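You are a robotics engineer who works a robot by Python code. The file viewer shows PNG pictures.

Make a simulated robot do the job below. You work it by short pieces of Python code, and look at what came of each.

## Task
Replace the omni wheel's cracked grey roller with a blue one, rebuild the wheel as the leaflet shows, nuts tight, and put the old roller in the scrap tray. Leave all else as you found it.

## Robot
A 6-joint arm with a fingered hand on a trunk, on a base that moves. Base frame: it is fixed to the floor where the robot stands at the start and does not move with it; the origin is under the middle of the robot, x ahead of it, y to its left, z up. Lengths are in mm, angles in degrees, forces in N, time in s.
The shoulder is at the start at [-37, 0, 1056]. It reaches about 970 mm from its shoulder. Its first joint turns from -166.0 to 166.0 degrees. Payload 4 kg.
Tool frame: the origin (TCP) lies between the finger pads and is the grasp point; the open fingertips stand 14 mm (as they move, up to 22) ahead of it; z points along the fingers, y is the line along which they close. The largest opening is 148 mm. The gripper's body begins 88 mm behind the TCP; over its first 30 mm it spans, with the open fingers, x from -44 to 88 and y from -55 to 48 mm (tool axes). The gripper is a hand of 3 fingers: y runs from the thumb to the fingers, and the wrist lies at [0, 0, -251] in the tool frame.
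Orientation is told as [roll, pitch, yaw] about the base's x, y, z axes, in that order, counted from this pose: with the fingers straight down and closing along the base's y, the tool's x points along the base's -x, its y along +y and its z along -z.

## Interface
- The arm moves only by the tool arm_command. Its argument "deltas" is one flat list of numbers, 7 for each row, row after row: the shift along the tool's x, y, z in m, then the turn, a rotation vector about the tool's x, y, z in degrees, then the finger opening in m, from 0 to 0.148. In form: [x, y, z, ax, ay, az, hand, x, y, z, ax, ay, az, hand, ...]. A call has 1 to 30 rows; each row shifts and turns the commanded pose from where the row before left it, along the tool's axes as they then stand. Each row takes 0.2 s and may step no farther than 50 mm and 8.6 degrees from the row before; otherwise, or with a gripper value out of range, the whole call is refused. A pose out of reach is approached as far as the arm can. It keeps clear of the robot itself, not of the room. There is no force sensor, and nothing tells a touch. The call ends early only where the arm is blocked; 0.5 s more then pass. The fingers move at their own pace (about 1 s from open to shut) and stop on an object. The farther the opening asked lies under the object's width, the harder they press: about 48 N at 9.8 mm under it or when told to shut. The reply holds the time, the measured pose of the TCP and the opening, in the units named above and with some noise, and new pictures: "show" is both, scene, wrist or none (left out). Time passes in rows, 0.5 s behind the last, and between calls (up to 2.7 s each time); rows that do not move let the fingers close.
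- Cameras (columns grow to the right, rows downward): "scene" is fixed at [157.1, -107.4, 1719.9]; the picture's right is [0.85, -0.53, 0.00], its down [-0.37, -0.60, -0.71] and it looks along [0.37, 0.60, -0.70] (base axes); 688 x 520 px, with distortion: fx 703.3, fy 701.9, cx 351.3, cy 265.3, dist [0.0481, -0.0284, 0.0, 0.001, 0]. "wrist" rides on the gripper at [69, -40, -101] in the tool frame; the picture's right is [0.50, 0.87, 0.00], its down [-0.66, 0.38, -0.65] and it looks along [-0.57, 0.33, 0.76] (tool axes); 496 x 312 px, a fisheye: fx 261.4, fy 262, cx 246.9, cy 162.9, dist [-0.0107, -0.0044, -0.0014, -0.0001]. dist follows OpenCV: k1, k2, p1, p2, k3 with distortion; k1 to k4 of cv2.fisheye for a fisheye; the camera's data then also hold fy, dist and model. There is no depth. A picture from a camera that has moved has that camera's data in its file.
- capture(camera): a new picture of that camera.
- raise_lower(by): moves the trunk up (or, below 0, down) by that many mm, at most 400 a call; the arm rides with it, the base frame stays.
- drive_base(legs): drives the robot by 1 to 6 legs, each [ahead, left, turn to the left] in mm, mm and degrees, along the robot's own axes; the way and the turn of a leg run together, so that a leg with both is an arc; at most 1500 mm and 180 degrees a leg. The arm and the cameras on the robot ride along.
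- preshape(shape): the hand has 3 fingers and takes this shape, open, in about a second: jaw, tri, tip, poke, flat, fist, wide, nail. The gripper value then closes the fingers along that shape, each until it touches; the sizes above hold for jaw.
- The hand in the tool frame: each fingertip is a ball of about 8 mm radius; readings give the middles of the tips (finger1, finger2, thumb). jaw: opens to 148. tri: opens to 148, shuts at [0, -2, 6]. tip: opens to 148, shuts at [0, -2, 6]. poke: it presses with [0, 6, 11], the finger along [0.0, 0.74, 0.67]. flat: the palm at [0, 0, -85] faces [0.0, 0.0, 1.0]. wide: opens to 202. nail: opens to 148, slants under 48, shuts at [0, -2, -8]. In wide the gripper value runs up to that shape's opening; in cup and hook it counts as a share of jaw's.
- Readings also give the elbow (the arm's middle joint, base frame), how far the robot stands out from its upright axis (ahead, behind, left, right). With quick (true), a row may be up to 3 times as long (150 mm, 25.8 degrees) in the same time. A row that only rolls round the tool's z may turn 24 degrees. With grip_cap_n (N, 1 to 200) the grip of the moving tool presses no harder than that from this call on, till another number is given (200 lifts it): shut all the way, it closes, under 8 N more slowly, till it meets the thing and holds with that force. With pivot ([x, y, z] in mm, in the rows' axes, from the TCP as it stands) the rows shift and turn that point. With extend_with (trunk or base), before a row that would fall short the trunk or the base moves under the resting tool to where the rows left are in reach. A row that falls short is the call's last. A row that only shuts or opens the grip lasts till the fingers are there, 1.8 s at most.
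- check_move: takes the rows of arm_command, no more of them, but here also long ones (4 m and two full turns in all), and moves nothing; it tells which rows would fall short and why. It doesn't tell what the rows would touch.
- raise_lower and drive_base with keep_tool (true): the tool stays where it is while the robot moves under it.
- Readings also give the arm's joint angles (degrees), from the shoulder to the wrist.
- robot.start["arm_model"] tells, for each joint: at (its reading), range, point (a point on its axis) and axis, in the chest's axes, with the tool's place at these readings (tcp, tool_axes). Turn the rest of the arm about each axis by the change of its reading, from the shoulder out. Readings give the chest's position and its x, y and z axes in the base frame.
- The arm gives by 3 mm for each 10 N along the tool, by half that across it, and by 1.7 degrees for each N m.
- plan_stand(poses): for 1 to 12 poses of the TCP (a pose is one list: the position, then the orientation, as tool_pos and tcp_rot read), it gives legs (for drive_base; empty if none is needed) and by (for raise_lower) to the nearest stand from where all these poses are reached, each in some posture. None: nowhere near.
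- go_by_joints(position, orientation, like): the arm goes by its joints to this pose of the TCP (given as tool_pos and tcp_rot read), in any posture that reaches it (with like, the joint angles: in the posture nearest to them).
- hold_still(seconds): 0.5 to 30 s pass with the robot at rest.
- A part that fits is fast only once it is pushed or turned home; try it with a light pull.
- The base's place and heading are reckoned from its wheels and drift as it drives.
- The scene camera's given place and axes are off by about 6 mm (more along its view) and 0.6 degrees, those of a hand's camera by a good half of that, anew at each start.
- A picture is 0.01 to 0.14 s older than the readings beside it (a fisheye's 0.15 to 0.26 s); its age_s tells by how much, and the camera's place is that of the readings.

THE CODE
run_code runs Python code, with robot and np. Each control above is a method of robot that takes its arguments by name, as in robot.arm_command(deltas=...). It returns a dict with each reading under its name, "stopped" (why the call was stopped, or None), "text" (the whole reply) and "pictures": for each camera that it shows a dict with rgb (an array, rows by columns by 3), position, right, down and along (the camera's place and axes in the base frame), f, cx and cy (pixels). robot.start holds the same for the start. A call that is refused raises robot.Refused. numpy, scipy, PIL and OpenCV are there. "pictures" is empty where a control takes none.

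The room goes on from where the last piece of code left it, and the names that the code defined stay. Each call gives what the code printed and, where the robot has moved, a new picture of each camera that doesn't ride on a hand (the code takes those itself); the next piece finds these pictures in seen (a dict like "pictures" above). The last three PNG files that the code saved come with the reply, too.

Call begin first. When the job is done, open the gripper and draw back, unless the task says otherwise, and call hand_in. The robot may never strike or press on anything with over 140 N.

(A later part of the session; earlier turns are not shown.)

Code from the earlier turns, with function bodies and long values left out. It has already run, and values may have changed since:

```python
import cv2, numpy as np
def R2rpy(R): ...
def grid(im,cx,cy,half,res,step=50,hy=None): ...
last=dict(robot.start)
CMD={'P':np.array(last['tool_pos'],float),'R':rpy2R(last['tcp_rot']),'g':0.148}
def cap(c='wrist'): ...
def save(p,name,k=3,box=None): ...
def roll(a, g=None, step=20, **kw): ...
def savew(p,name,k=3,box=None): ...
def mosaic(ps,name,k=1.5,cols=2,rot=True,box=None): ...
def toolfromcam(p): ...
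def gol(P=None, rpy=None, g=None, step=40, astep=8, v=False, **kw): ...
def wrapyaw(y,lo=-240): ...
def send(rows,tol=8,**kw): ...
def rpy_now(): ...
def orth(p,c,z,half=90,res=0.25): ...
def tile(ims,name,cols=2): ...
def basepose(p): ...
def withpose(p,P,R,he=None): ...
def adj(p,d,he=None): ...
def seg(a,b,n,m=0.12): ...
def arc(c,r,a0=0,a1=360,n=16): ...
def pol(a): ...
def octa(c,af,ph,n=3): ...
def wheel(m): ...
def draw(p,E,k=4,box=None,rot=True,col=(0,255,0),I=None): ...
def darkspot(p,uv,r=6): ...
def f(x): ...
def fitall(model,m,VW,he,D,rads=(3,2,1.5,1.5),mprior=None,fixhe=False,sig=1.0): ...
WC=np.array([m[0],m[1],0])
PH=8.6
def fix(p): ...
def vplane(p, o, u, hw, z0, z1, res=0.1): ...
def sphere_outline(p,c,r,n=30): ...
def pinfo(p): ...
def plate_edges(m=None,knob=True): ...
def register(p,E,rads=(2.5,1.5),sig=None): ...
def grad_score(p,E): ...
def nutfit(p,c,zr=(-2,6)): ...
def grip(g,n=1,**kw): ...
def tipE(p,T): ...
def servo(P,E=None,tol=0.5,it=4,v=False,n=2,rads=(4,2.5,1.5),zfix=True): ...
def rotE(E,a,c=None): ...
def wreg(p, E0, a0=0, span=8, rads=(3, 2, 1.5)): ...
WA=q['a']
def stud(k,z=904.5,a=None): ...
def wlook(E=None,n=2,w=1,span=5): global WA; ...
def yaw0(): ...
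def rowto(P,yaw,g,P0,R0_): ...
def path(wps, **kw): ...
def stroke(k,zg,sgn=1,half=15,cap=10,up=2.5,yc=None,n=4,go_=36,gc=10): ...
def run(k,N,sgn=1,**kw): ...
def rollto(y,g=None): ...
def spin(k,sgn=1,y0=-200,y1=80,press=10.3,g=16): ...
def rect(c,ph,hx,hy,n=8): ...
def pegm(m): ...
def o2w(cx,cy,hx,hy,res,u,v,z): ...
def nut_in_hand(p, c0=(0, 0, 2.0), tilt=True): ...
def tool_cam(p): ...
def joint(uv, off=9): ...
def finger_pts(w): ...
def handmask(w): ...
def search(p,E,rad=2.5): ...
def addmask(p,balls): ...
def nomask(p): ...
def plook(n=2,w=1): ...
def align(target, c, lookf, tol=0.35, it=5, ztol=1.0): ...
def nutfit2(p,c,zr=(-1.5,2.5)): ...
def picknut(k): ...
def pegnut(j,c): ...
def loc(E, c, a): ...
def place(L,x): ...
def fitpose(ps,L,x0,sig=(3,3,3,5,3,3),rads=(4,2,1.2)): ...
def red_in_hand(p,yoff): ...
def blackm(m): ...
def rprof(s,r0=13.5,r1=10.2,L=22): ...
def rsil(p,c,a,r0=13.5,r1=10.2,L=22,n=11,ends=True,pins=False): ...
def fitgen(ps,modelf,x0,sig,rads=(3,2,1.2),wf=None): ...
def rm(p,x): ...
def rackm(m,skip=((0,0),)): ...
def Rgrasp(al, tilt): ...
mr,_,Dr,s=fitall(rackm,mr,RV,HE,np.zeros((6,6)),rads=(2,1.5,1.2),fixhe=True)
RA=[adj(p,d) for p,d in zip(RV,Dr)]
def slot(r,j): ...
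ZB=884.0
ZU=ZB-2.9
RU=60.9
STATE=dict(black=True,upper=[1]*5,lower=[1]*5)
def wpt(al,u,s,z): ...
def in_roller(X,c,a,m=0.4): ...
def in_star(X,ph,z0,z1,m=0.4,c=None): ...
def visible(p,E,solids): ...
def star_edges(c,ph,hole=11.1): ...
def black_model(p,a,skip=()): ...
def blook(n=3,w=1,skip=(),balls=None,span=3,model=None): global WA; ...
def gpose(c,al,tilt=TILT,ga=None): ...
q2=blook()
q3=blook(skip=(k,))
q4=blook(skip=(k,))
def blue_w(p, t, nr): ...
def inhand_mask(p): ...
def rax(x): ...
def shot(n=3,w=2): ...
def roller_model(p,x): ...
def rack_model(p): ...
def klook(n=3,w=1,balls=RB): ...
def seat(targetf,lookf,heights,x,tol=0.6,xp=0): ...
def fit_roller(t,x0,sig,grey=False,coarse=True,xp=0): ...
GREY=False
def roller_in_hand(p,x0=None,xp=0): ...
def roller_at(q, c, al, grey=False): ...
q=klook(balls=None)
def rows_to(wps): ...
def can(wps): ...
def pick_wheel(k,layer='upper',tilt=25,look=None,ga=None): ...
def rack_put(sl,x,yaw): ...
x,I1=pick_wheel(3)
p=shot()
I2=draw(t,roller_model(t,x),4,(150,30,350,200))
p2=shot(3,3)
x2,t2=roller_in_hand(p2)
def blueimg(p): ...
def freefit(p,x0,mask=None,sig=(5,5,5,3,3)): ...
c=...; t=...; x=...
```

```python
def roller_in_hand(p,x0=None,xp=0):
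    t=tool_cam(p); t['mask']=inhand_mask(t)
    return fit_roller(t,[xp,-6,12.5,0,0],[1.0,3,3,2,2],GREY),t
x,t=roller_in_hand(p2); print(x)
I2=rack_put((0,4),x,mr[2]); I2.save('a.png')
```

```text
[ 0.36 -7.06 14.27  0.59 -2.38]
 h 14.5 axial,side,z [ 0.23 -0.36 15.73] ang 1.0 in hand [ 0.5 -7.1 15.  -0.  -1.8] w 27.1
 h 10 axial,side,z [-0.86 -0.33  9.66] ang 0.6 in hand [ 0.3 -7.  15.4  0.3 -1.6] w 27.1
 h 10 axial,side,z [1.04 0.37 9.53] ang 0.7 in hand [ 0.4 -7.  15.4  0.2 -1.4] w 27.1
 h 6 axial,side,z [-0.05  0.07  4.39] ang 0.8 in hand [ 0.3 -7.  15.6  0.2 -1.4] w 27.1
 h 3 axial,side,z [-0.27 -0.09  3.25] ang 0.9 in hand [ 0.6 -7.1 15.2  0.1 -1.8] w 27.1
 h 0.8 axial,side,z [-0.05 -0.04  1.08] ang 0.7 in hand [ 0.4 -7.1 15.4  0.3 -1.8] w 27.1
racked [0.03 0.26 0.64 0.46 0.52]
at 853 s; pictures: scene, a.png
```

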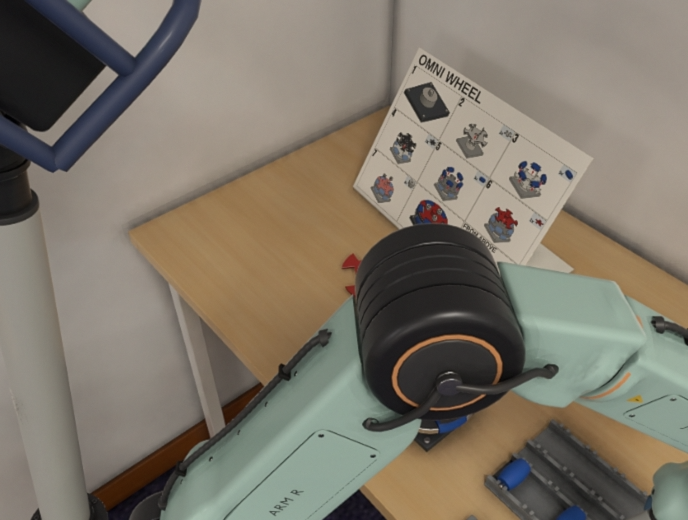

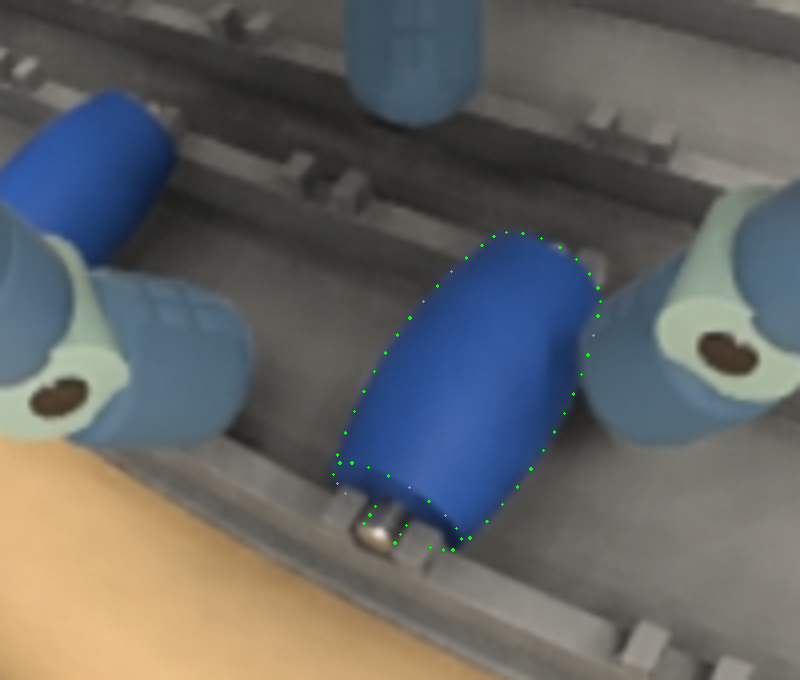

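```python
GA=np.array([0,-5.5,10.0])
x,I1=pick_wheel(2,tilt=28); I2=rack_put((1,4),x,mr[2]-180)
x,I3=pick_wheel(1,tilt=28); I4=rack_put((1,2),x,mr[2]-180)
tile([I1,I2,I3,I4],'a.png')
```

```text
pre [-0.2   0.08  6.39] 2.600338269231916
at [-0.19 -0.19  0.92] 2.4984517216083475 [[26.7, 15.8, 6.2], [-26.4, 16.2, 6.0], [0.1, -31.7, 5.4]]
closed [-0.41 -0.39  0.52] 2.1400657137899617 25.1 [[15.5, 12.2, 5.3], [-14.4, 10.6, 4.6], [-0.7, -20.3, 6.4]]
in hand [ 1.09 -6.5  10.71 -0.23 -0.54] 26.0
 h 14.5 axial,side,z [-0.38  0.35 14.15] ang -0.1 in hand [ 0.2 -6.  12.1  0.3  0.2] w 24.9
 h 10 axial,side,z [ 0.29 -0.1  11.36] ang -0.1 in hand [ 0.1 -5.9 12.2  0.3  0.4] w 24.9
 h 6 axial,side,z [-0.21 -0.39  6.25] ang -0.4 in hand [ 0.5 -6.1 11.7  0.7 -0. ] w 24.9
 h 3 axial,side,z [1.45 0.44 3.39] ang 0.2 in hand [ 0.9 -6.3 11.3  0.2 -0.4] w 24.8
 h 3 axial,side,z [-0.26 -0.09  2.99] ang -0.1 in hand [ 0.5 -6.1 12.   0.4  0.1] w 24.8
 h 0.8 axial,side,z [-0.17  0.04  1.39] ang 0.4 in hand [ 0.6 -6.2 11.8 -0.1 -0.1] w 24.8
racked [ 0.01 -0.    0.91  0.86  1.13]
pre [-0.66 -0.18  5.09] 2.508699338144587
at [-0.57  0.01  0.79] 2.5900450107197086 [[26.8, 15.8, 6.3], [-26.7, 16.4, 5.0], [-0.4, -32.0, 6.3]]
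closed [0.32 1.82 0.61] 2.5801054520891546 30.4 [[19.1, 13.3, 5.1], [-19.6, 12.3, 4.7], [0.2, -20.7, 6.3]]
in hand [-0.15 -5.68 12.37 -0.16 -0.76] 29.2
 h 14.5 axial,side,z [-0.16  0.04 14.01] ang 0.2 in hand [-0.7 -7.  14.   0.3 -0.5] w 28.2
 h 10 axial,side,z [ 0.78  0.85 10.58] ang 0.2 in hand [-0.5 -7.  13.7  0.3 -0.7] w 28.2
 h 10 axial,side,z [-0.02  0.03 10.59] ang 0.2 in hand [-0.4 -7.1 13.5  0.3 -0.6] w 28.2
 h 6 axial,side,z [0.39 0.57 5.53] ang -0.4 in hand [-0.5 -6.8 13.8  0.9 -0.6] w 28.1
 h 3 axial,side,z [ 0.69 -0.04  3.85] ang 0.2 in hand [-0.4 -7.1 13.7  0.5 -2.2] w 28.4
 h 3 axial,side,z [0.87 0.3  3.11] ang 0.1 in hand [-0.1 -7.2 13.4  0.8 -2.3] w 28.4
 h 0.8 axial,side,z [0.52 0.3  1.57] ang 0.7 in hand [ 0.1 -7.5 13.2  0.1 -2.3] w 28.5
racked [0.05 0.47 0.34 0.3  0.68]
at 916 s; pictures: scene, a.png
```

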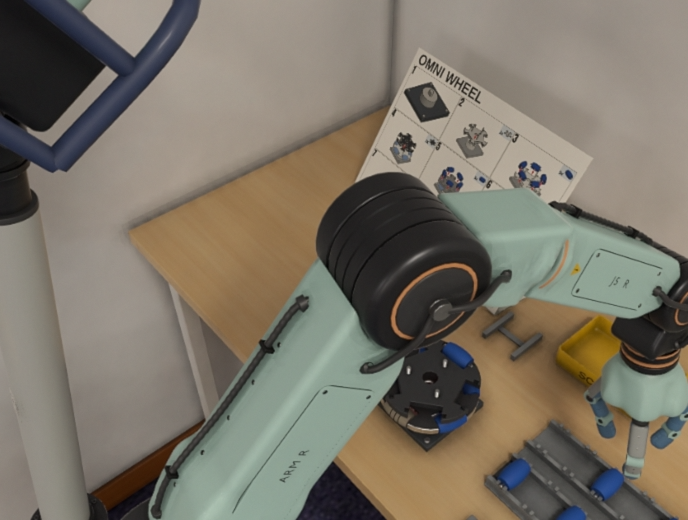

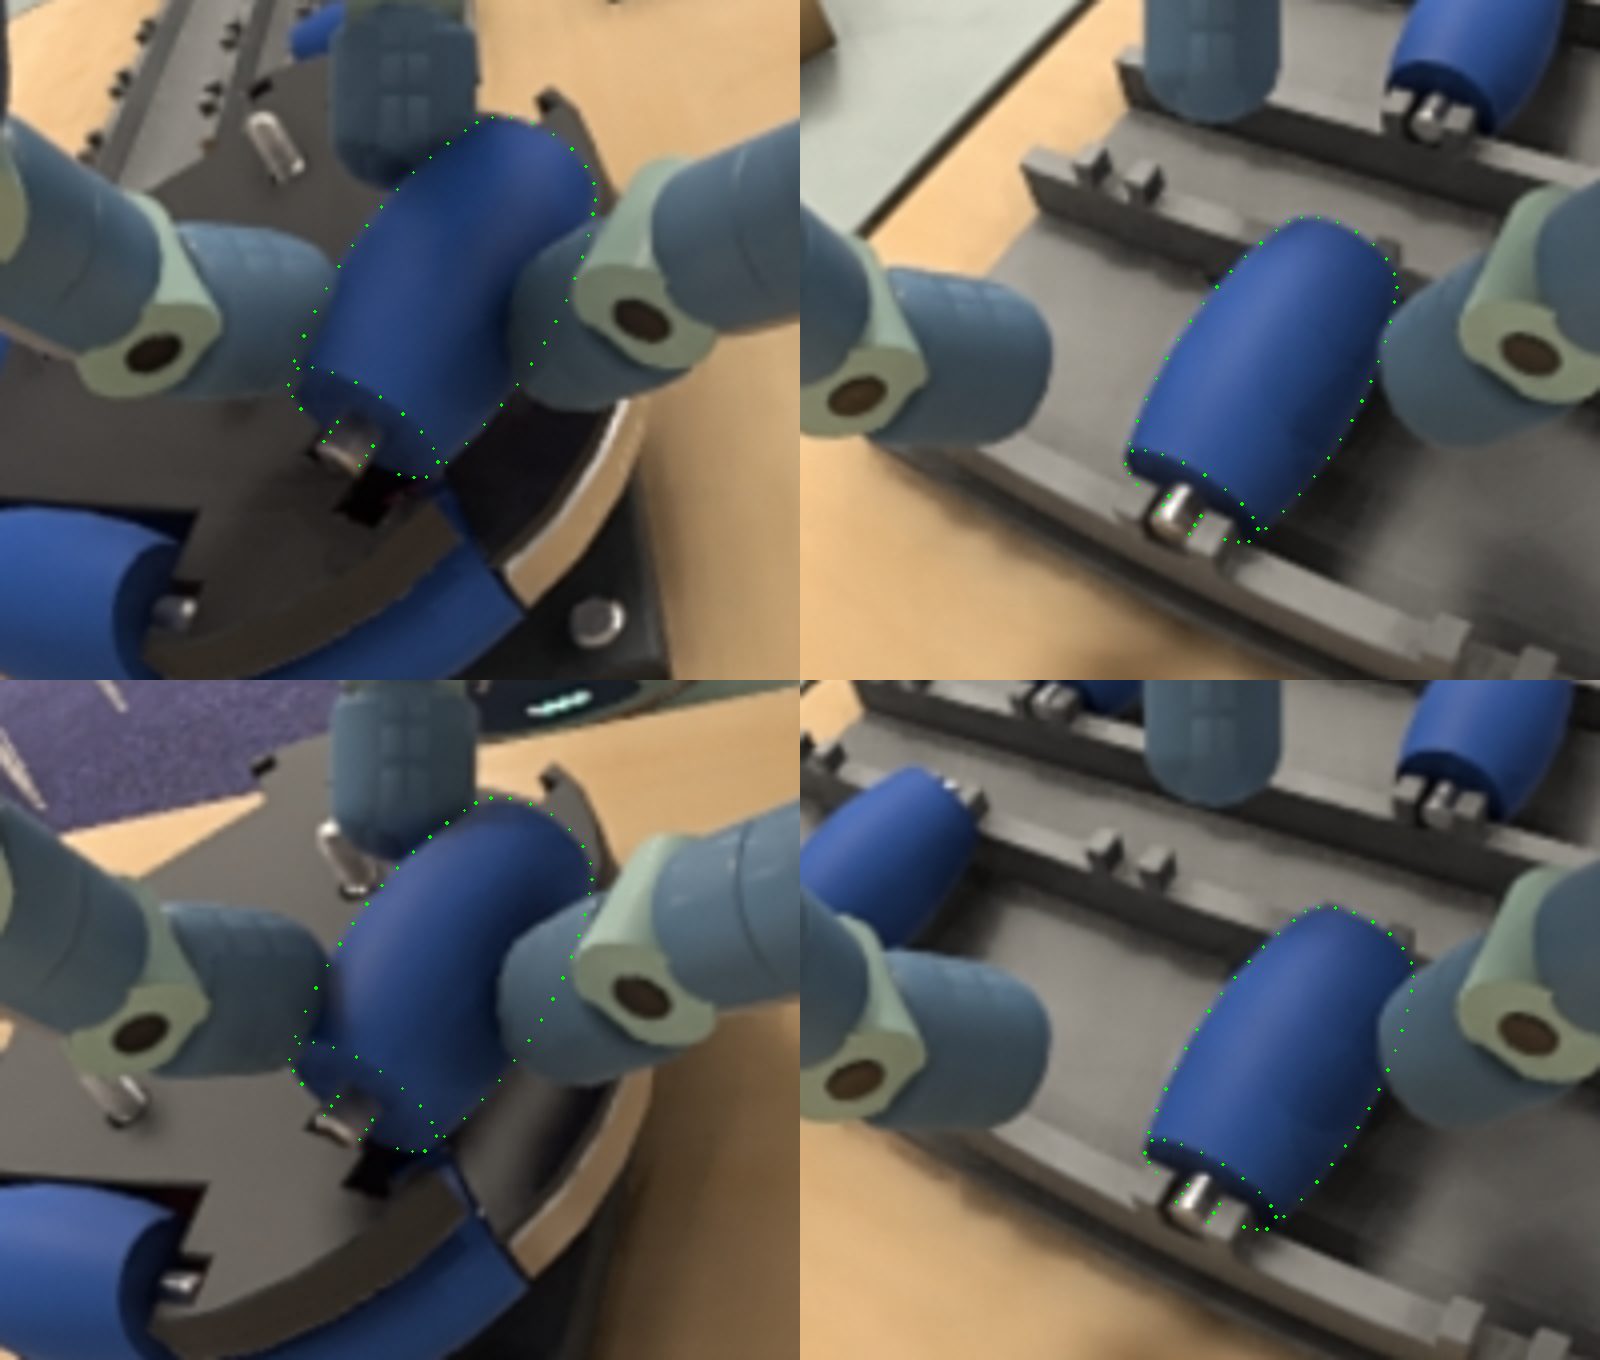

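```python
KC=np.r_[WC[:2],0]
gol(KC+[0,0,950],[0,0,yaw0()-60],g=34); gol(KC+[0,0,910],step=15); q=blook(); print(WA,q['d'])
gol(KC+[0,0,896],step=4); q=blook(); print(q['P'],last['fingertips'],WA)
roll(-6.5,step=1.5); gol(KC+[0,0,925],step=8); grip(60); q=blook(span=9); print(WA,q['d'])
draw(q,q['E'],4,(100,0,400,230)).save('a.png')
```

```text
2.5280861698297743 [-0.33 -0.13  1.28 -0.02  0.02 -0.  ]
[565.29 351.68 900.57] [[21.9, 12.4, 6.0], [-21.9, 12.1, 5.7], [0.8, -25.7, 6.0]] 2.8615186907321344
2.469082924930624 [-0.06  0.86  1.04 -0.    0.01  0.  ]
at 926 s; pictures: scene, a.png
```

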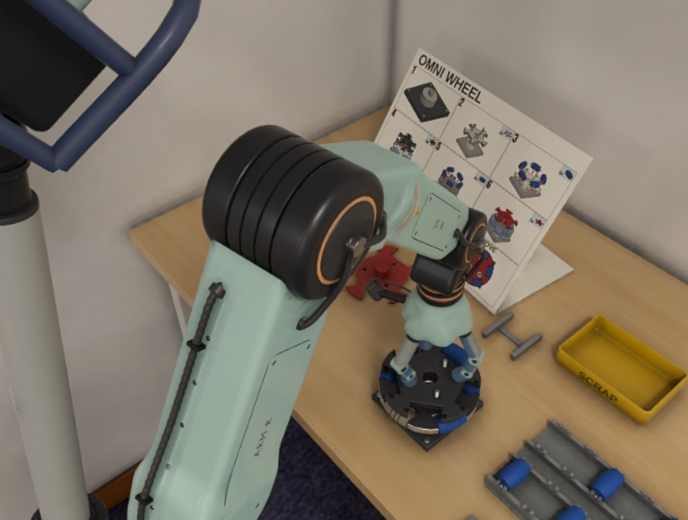

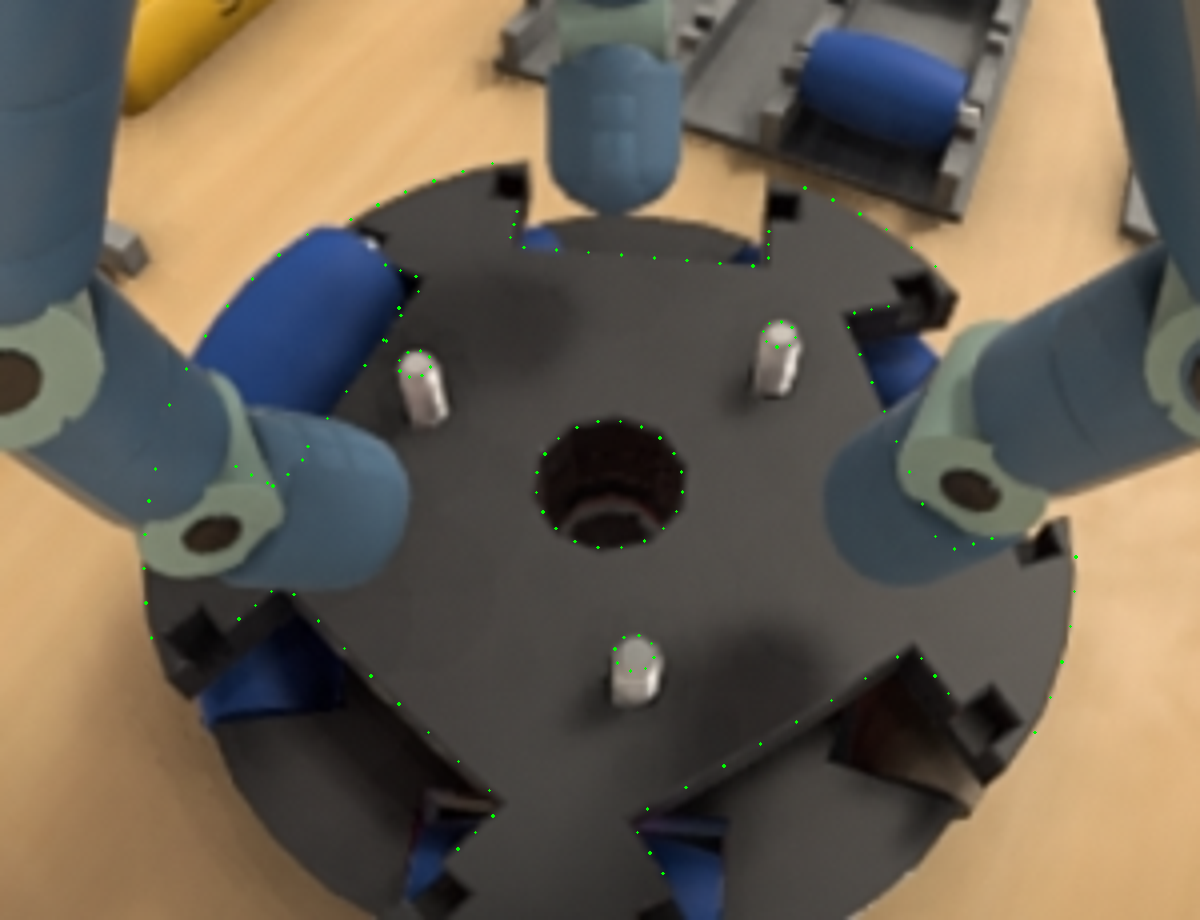

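```python
y_on=yaw0()-120   # fingers in line with the studs
gol(KC+[0,0,915],[0,0,y_on+40],g=48); q=blook(); gol(KC+[0,0,902.5],step=5); q=blook(); print(q['P'],last['tool_pos'])
for d in (26,22,20,18,16,14,12):
    gol(None,[0,0,y_on+d],astep=2); q=blook(n=2); print(d,WA,last['tcp_rot'],last['fingertips'])
    if WA<-1.5: break
gol(None,[0,0,y_on+35]); gol(KC+[0,0,930],step=10); grip(60); q=blook(); print(WA,q['d'])
draw(q,q['E'],4,(100,0,400,230)).save('a.png')
```

```text
[565.74 352.67 902.2 ] [566.1, 352.1, 901.3]
26 2.6428722338044373 [0.0, -0.4, -112.6] [[28.2, 16.1, 6.5], [-27.7, 15.7, 6.5], [-0.3, -32.4, 5.2]]
22 2.5833879732922624 [0.0, -0.4, -116.4] [[28.2, 16.1, 6.5], [-27.7, 15.7, 6.5], [-0.3, -32.4, 5.2]]
20 2.751279802714989 [0.0, -0.4, -118.4] [[28.2, 16.1, 6.5], [-27.7, 15.7, 6.5], [-0.3, -32.4, 5.2]]
18 2.666898583544746 [0.0, -0.3, -120.5] [[28.2, 16.1, 6.5], [-27.7, 15.7, 6.5], [-0.3, -32.4, 5.2]]
16 1.8968278480216965 [0.1, -0.4, -122.3] [[28.2, 16.1, 6.5], [-27.7, 15.7, 6.5], [-0.3, -32.4, 5.2]]
14 0.6407058694638416 [0.0, -0.4, -124.4] [[28.1, 14.6, 6.4], [-27.7, 15.7, 6.5], [-0.3, -32.4, 5.2]]
12 -0.37965584745958286 [0.1, -0.4, -126.4] [[28.1, 14.6, 6.4], [-27.7, 15.7, 6.5], [-0.3, -32.4, 5.2]]
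-0.4525441285059157 [-0.14 -0.64  1.07 -0.02  0.01 -0.  ]
at 937 s; pictures: scene, a.png
```

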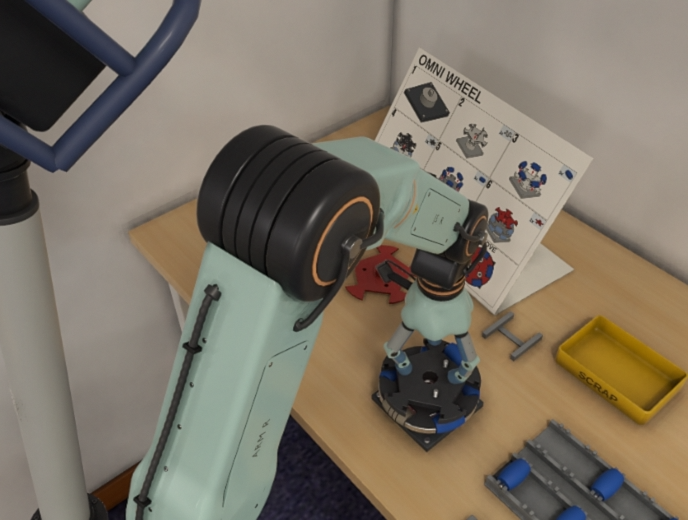

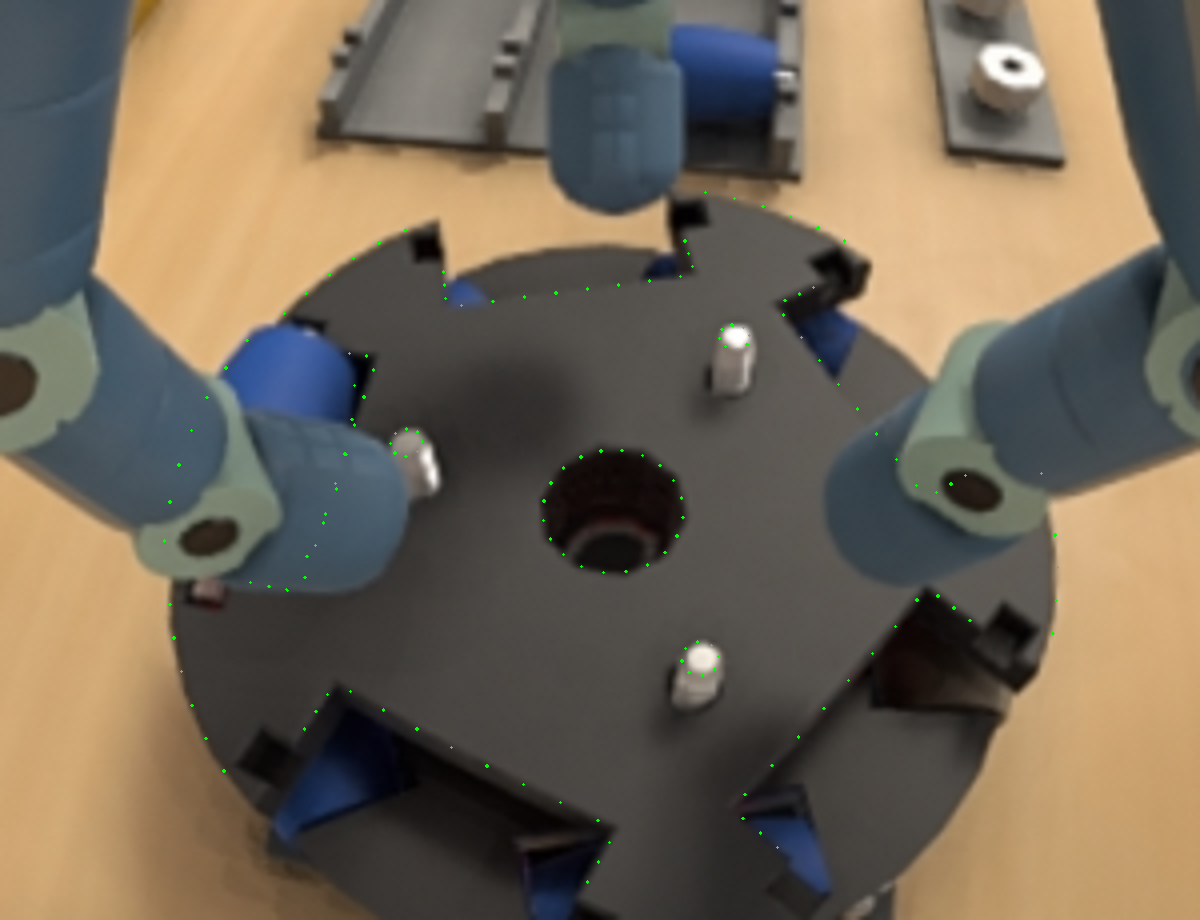

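```python
gol(KC+[0,0,950])
x,I1=pick_wheel(0,tilt=28); 
gol(CMD['P'],[0,0,60]); I2=rack_put((1,0),x,mr[2])
tile([I1,I2],'a.png')
```

```text
pre [-0.14 -1.98  4.91] -0.6334815034660755
at [-0.36  0.29  1.73] -0.5453103124090288 [[27.7, 16.0, 6.0], [-27.8, 16.3, 6.7], [-0.5, -32.1, 5.5]]
closed [1.11 0.04 0.6 ] -0.8568483335443603 26.4 [[16.6, 11.6, 5.2], [-16.6, 12.2, 4.8], [0.0, -20.0, 6.5]]
in hand [ 0.58 -5.92 10.29 -0.03 -1.17] 27.0
 h 14.5 axial,side,z [ 0.5   0.44 14.26] ang 0.8 in hand [ 0.1 -5.8 11.5 -0.1 -1.8] w 27.4
 h 10 axial,side,z [ 0.72 -0.72  9.53] ang 0.8 in hand [ 0.1 -5.8 11.5 -0.2 -1.7] w 27.4
 h 10 axial,side,z [-0.04  0.02 10.41] ang 0.9 in hand [ 0.  -5.8 11.6 -0.2 -1.6] w 27.4
 h 6 axial,side,z [-0.4   0.55  5.76] ang 0.8 in hand [ 0.1 -5.8 11.5 -0.2 -1.4] w 27.4
 h 3 axial,side,z [ 0.28 -0.39  2.47] ang 0.6 in hand [-0.2 -5.7 12.   0.1 -1.5] w 27.4
 h 0.8 axial,side,z [-0.   -0.5   1.33] ang 0.5 in hand [ 0.  -5.8 11.6  0.2 -1.7] w 27.4
racked [ 0.02 -0.27  0.73  0.26  0.82]
at 969 s; pictures: scene, a.png
```

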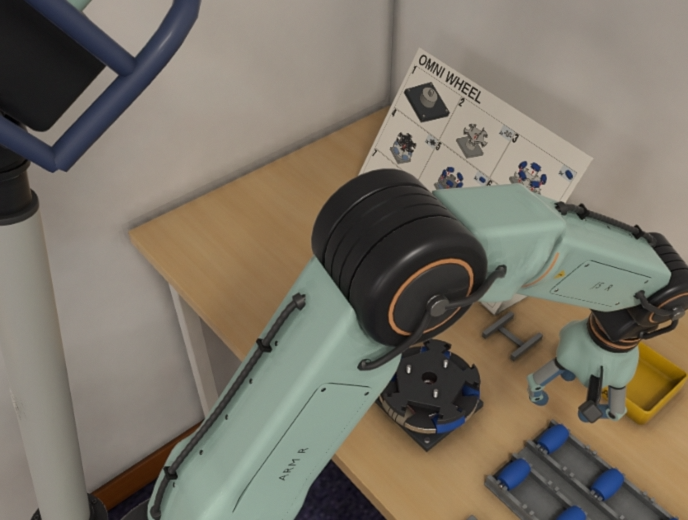

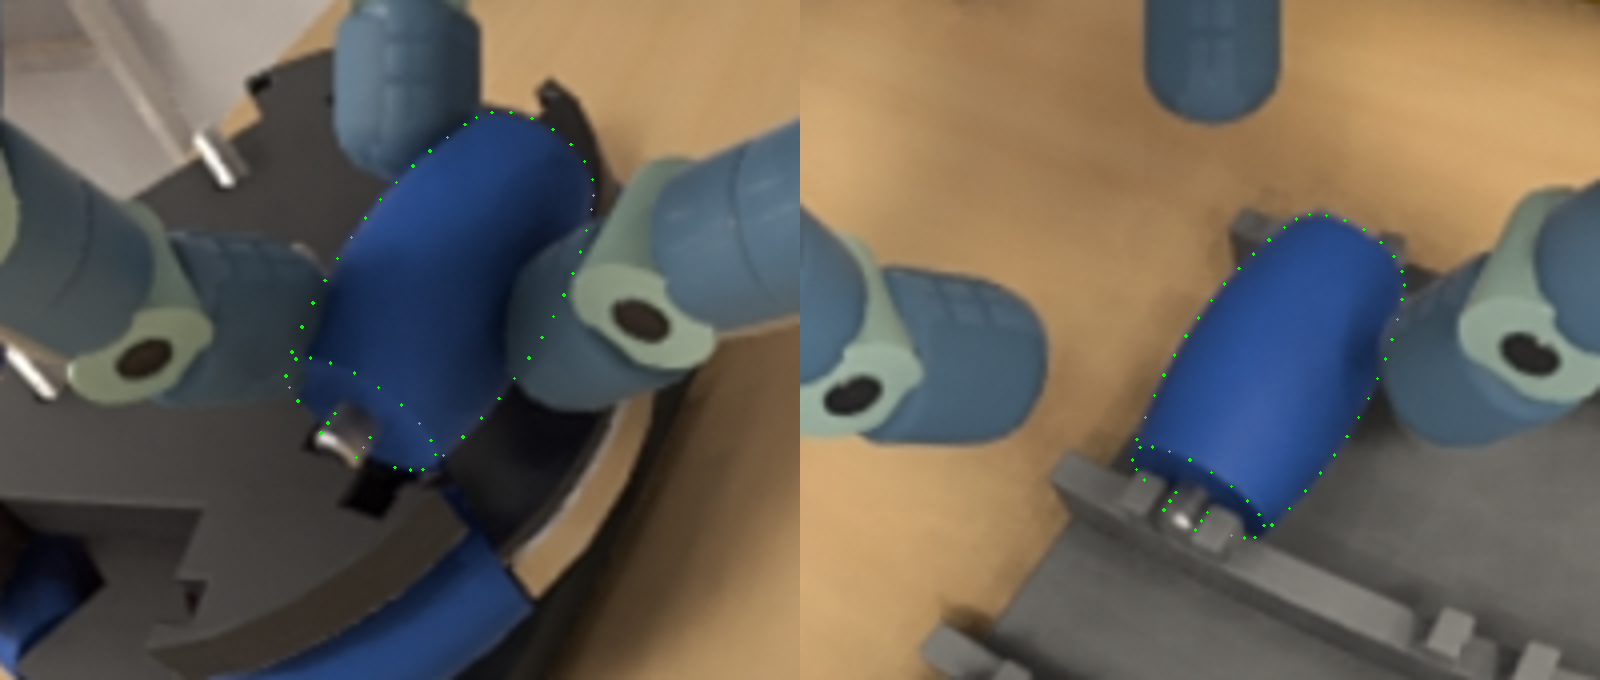

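```python
def bgrasp(c,ph,z):
    be=ph+180; return np.r_[c[:2],z]+19.9*pol(be),[0,0,wrapyaw(be+90,-245)]
P,e=bgrasp(WC,PH+WA,885.5); gol(np.r_[P[:2],950],e,g=122); gol(P+[0,0,22],step=15); q=blook(); print(q['d'],WA)
P,e=bgrasp(WC,PH+WA,885.5); gol(P+[0,0,5],e,step=6); q=blook(); gol(P,e); q1=blook(); print(q1['P']-P,q1['d'],WA,last['fingertips'])
grip(90,2,grip_cap_n=20); q2=blook(); print(q2['P']-P,WA,last['grip_width'],last['fingertips']); BG0=q2; WA_blk=WA
BLK=np.vstack([star_edges(np.zeros(3),0)]+[arc(32*pol(120*k),3.4,n=10) for k in range(3)])
gol(CMD['P']+[0,0,5],step=1.5); q3=shot(); x=fitpose(q3,BLK[:-30],np.r_[WC[:2],ZB+4,PH+WA,0,0]); print(q3['P']-P,x,last['grip_width'],last['fingertips'])
tile([draw(q1,q1['E'],3,(30,0,470,240)),draw(q3,place(BLK,x),3,(30,0,470,240))],'a.png',1)
```

```text
[ 0.3  -0.14  0.54 -0.02 -0.02 -0.  ] -0.45552925648227255
[ 1.01 -0.07  0.14] [ 0.93 -0.72  1.23 -0.01 -0.02 -0.  ] -0.4062542113658282 [[59.3, 33.5, 5.5], [-60.3, 34.0, 6.3], [0.3, -69.0, 5.6]]
[ 0.73 -0.46  0.39] -0.3793439909687224 94.1 [[48.5, 26.9, 6.4], [-46.7, 26.5, 5.5], [0.3, -55.7, 6.1]]
[-0.46  1.06  3.29] [564.48 353.81 886.35   8.06  -0.15   0.32] 94.2 [[47.9, 27.3, 6.0], [-46.7, 26.5, 5.5], [0.3, -55.7, 6.1]]
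at 978 s; pictures: scene, a.png
```

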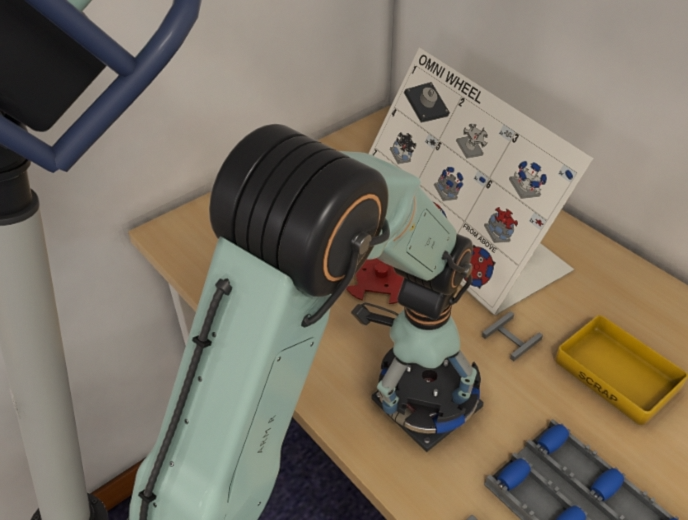

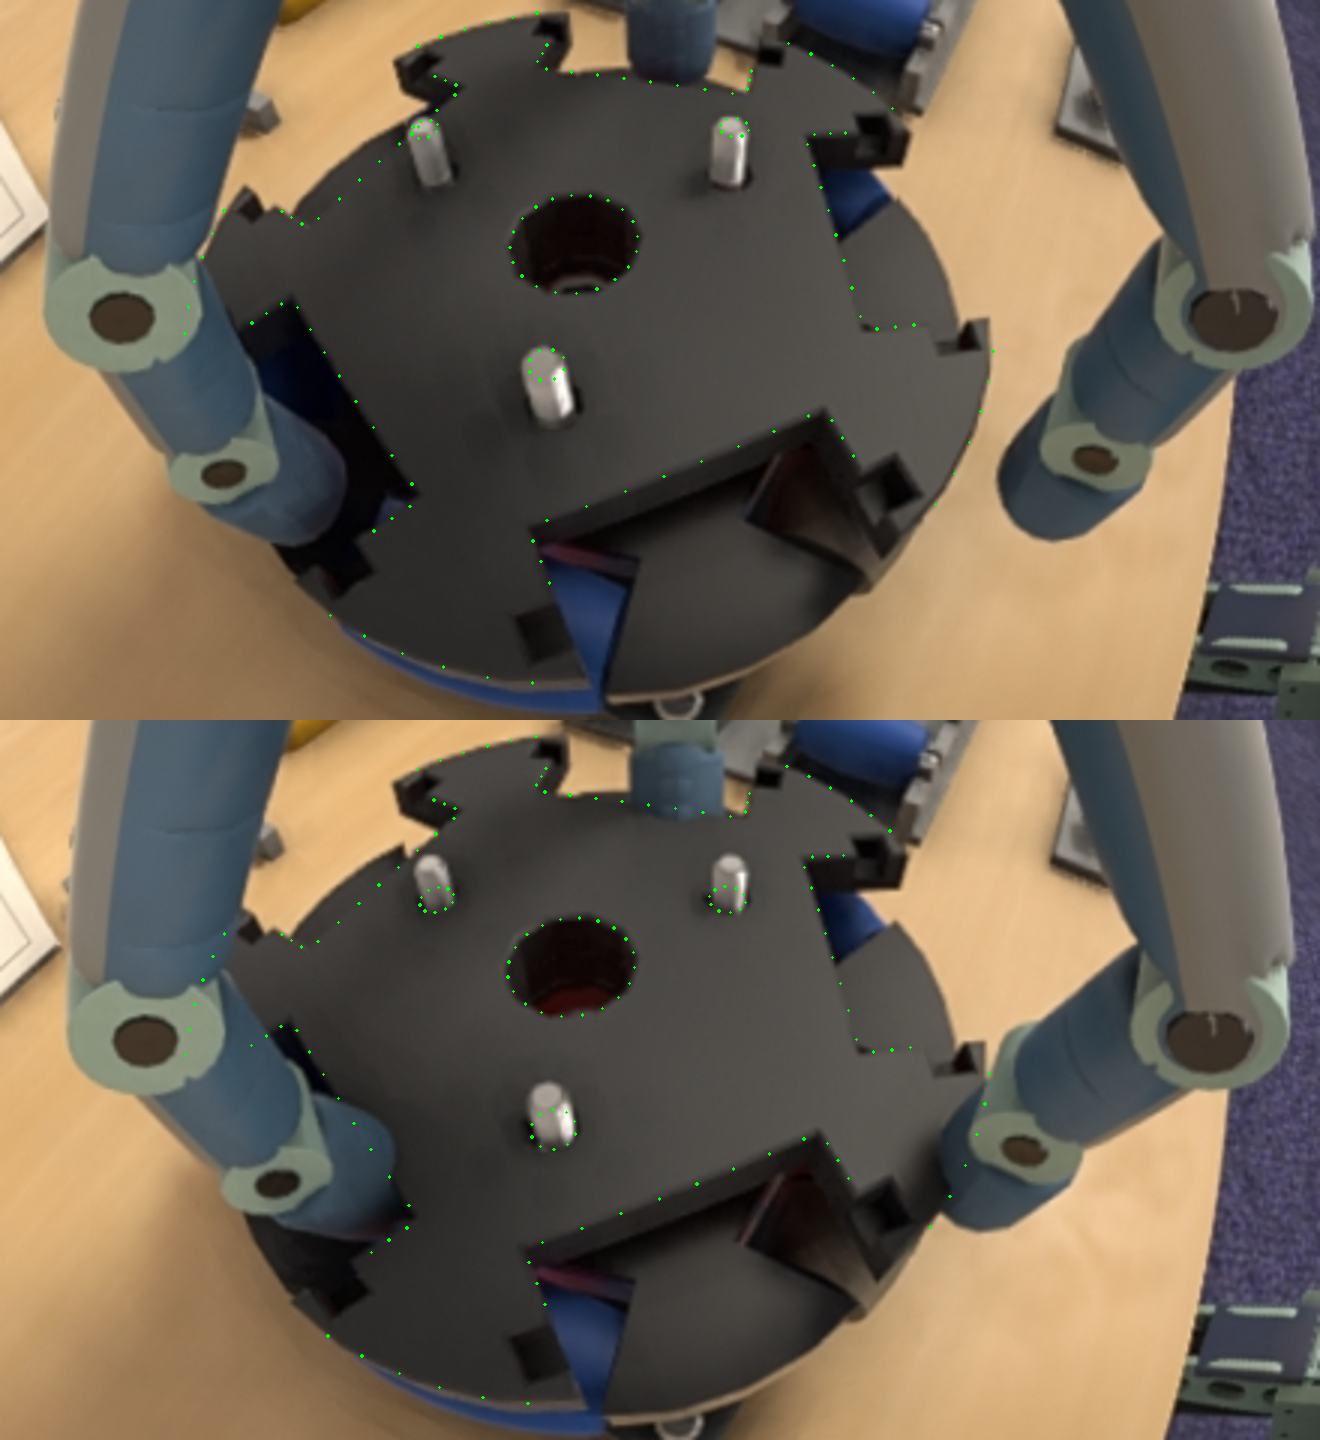

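```python
def blk_in_hand(p,xprev=None):
    yaw=R2rpy(p['R'])[2]; c=p['P']+p['R']@np.array([0,19.9,1.8]); x0=np.r_[c,wrapyaw(yaw+90,-180),0,0]
    x=fitpose(p,BLK,x0); return x,p['R'].T@(x[:3]-p['P'])
ims=[]
for dz in (6,8,10,14):
    gol(CMD['P']+[0,0,dz],step=2); p=shot(); x,c=blk_in_hand(p); print(p['P']-P,x,c,last['grip_width']); ims.append(p)
mosaic(ims,'a.png',2,2,box=(60,0,440,240))
sc=cap('scene'); save(sc,'b.png',5,(360,320,500,460))
```

```text
[-0.35 -0.06 10.76] [564.78 352.65 893.81   7.78  -0.03   0.32] [ 0.44 19.53  2.37] 94.0
[-0.11  0.02 17.65] [565.12 353.02 900.75   7.77   0.04   0.67] [ 0.72 19.67  2.3 ] 93.8
[-0.25  0.22 28.42] [565.42 353.54 911.33   8.02   0.     0.64] [ 0.95 20.15  2.47] 93.4
[ 1.54  1.39 41.93] [567.91 354.85 924.86   8.05   0.03   0.51] [ 0.98 20.87  2.46] 93.5
at 986 s; pictures: scene, a.png, b.png
```

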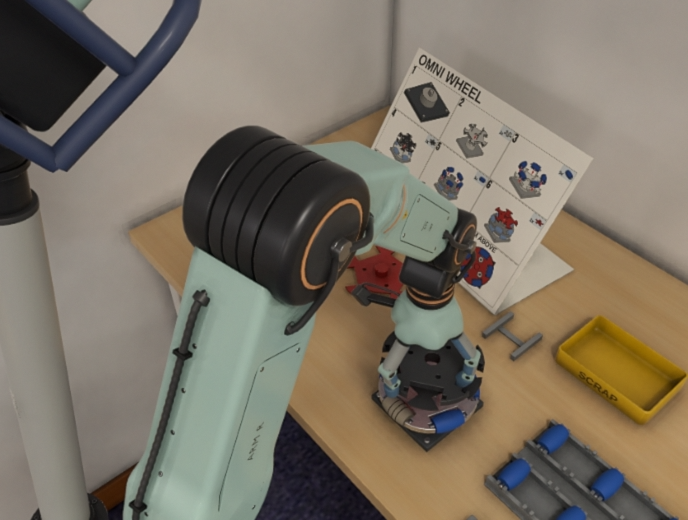

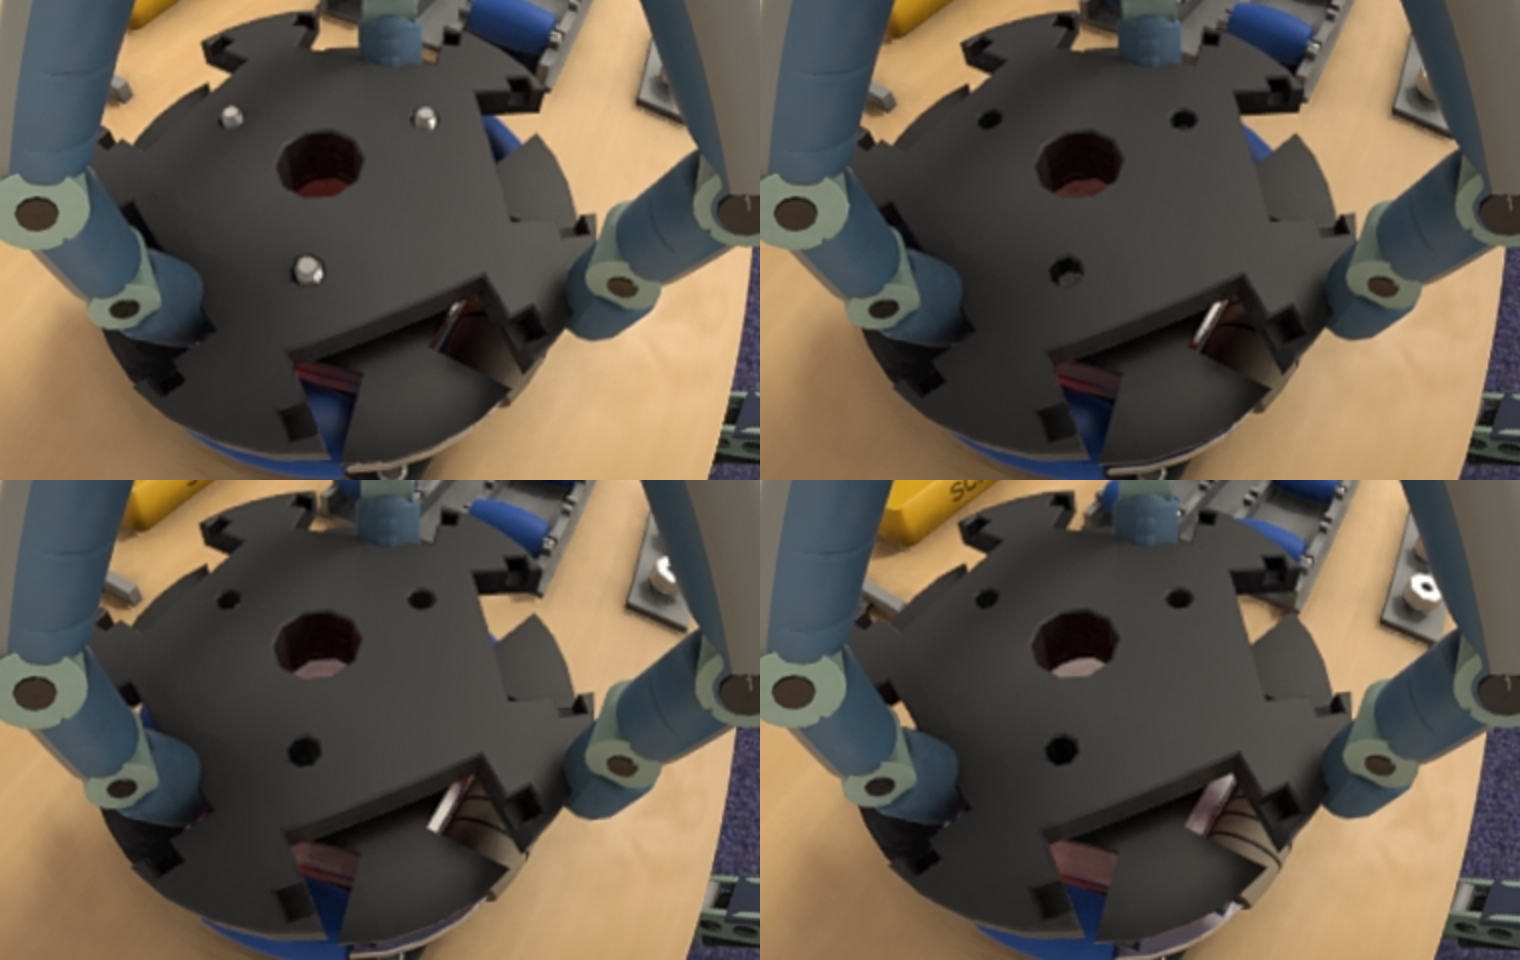

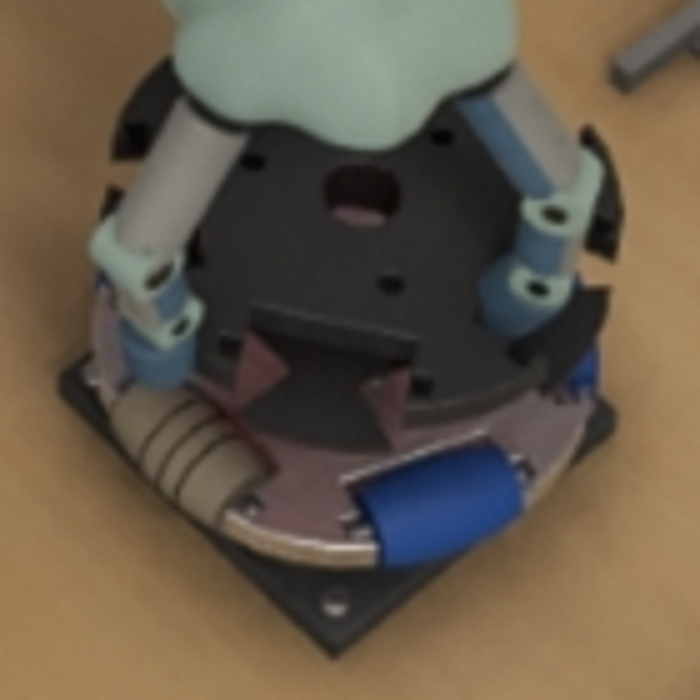

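```python
STATE['black']=False
BP=np.array([520,525.]); Pb,e=bgrasp(BP,PH+WA,844); e=rpy_now()
assert can([(np.r_[CMD['P'][:2],950],e),(np.r_[Pb[:2],950],e),(Pb,e)])
gol(np.r_[CMD['P'][:2],950],step=10); gol(np.r_[Pb[:2],950],step=15); gol(Pb+[0,0,12],step=12)
for dz in (6,3,1,-0.5):
    gol(Pb+[0,0,dz],step=2); p=shot(); x,c=blk_in_hand(p); print(p['P']-Pb,x,c,last['grip_width'])
```

```text
[-2.07  0.57  4.67] [518.86 526.78 846.17   8.4    0.39   0.16] [ 0.85 20.99  2.53] 93.5
[-3.11 -0.07  1.47] [517.78 526.13 843.01   8.3    0.42   0.17] [ 0.88 20.96  2.47] 93.5
[-2.38  0.54 -0.74] [518.51 526.76 840.82   8.36   0.31   0.18] [ 0.88 20.96  2.47] 94.0
[-3.22 -0.74 -1.69] [517.88 525.78 840.26   8.54   0.36  -0.16] [ 1.13 21.21  2.11] 93.4
at 997 s; pictures: scene
```

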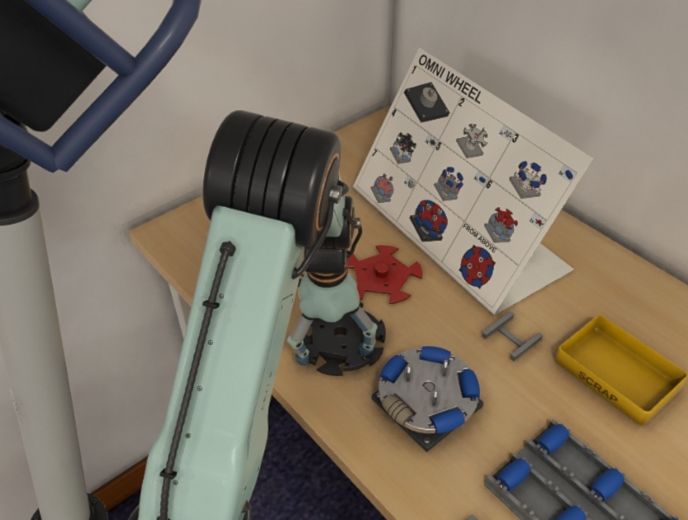

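```python
grip(122); gol(CMD['P']+[0,0,30],step=8); p=shot(); XBLK=fitpose(p,BLK,x); print(XBLK)
gol(np.r_[CMD['P'][:2],950],g=148); gol([565,352,950])
LV2=[]
for y in (-200,-110,-20,70):
    gol([565,352,925]); rollto(y); LV2.append(shot(4))
tile([grid(orth(p,WC,862,85,0.24),WC[0],WC[1],85,0.24,20) for p in LV2],'a.png')
savew(LV2[2],'b.png',5,(110,0,390,200))
```

```text
[517.6  525.49 841.18   8.43   0.36  -0.04]
at 1012 s; pictures: scene, a.png, b.png
```

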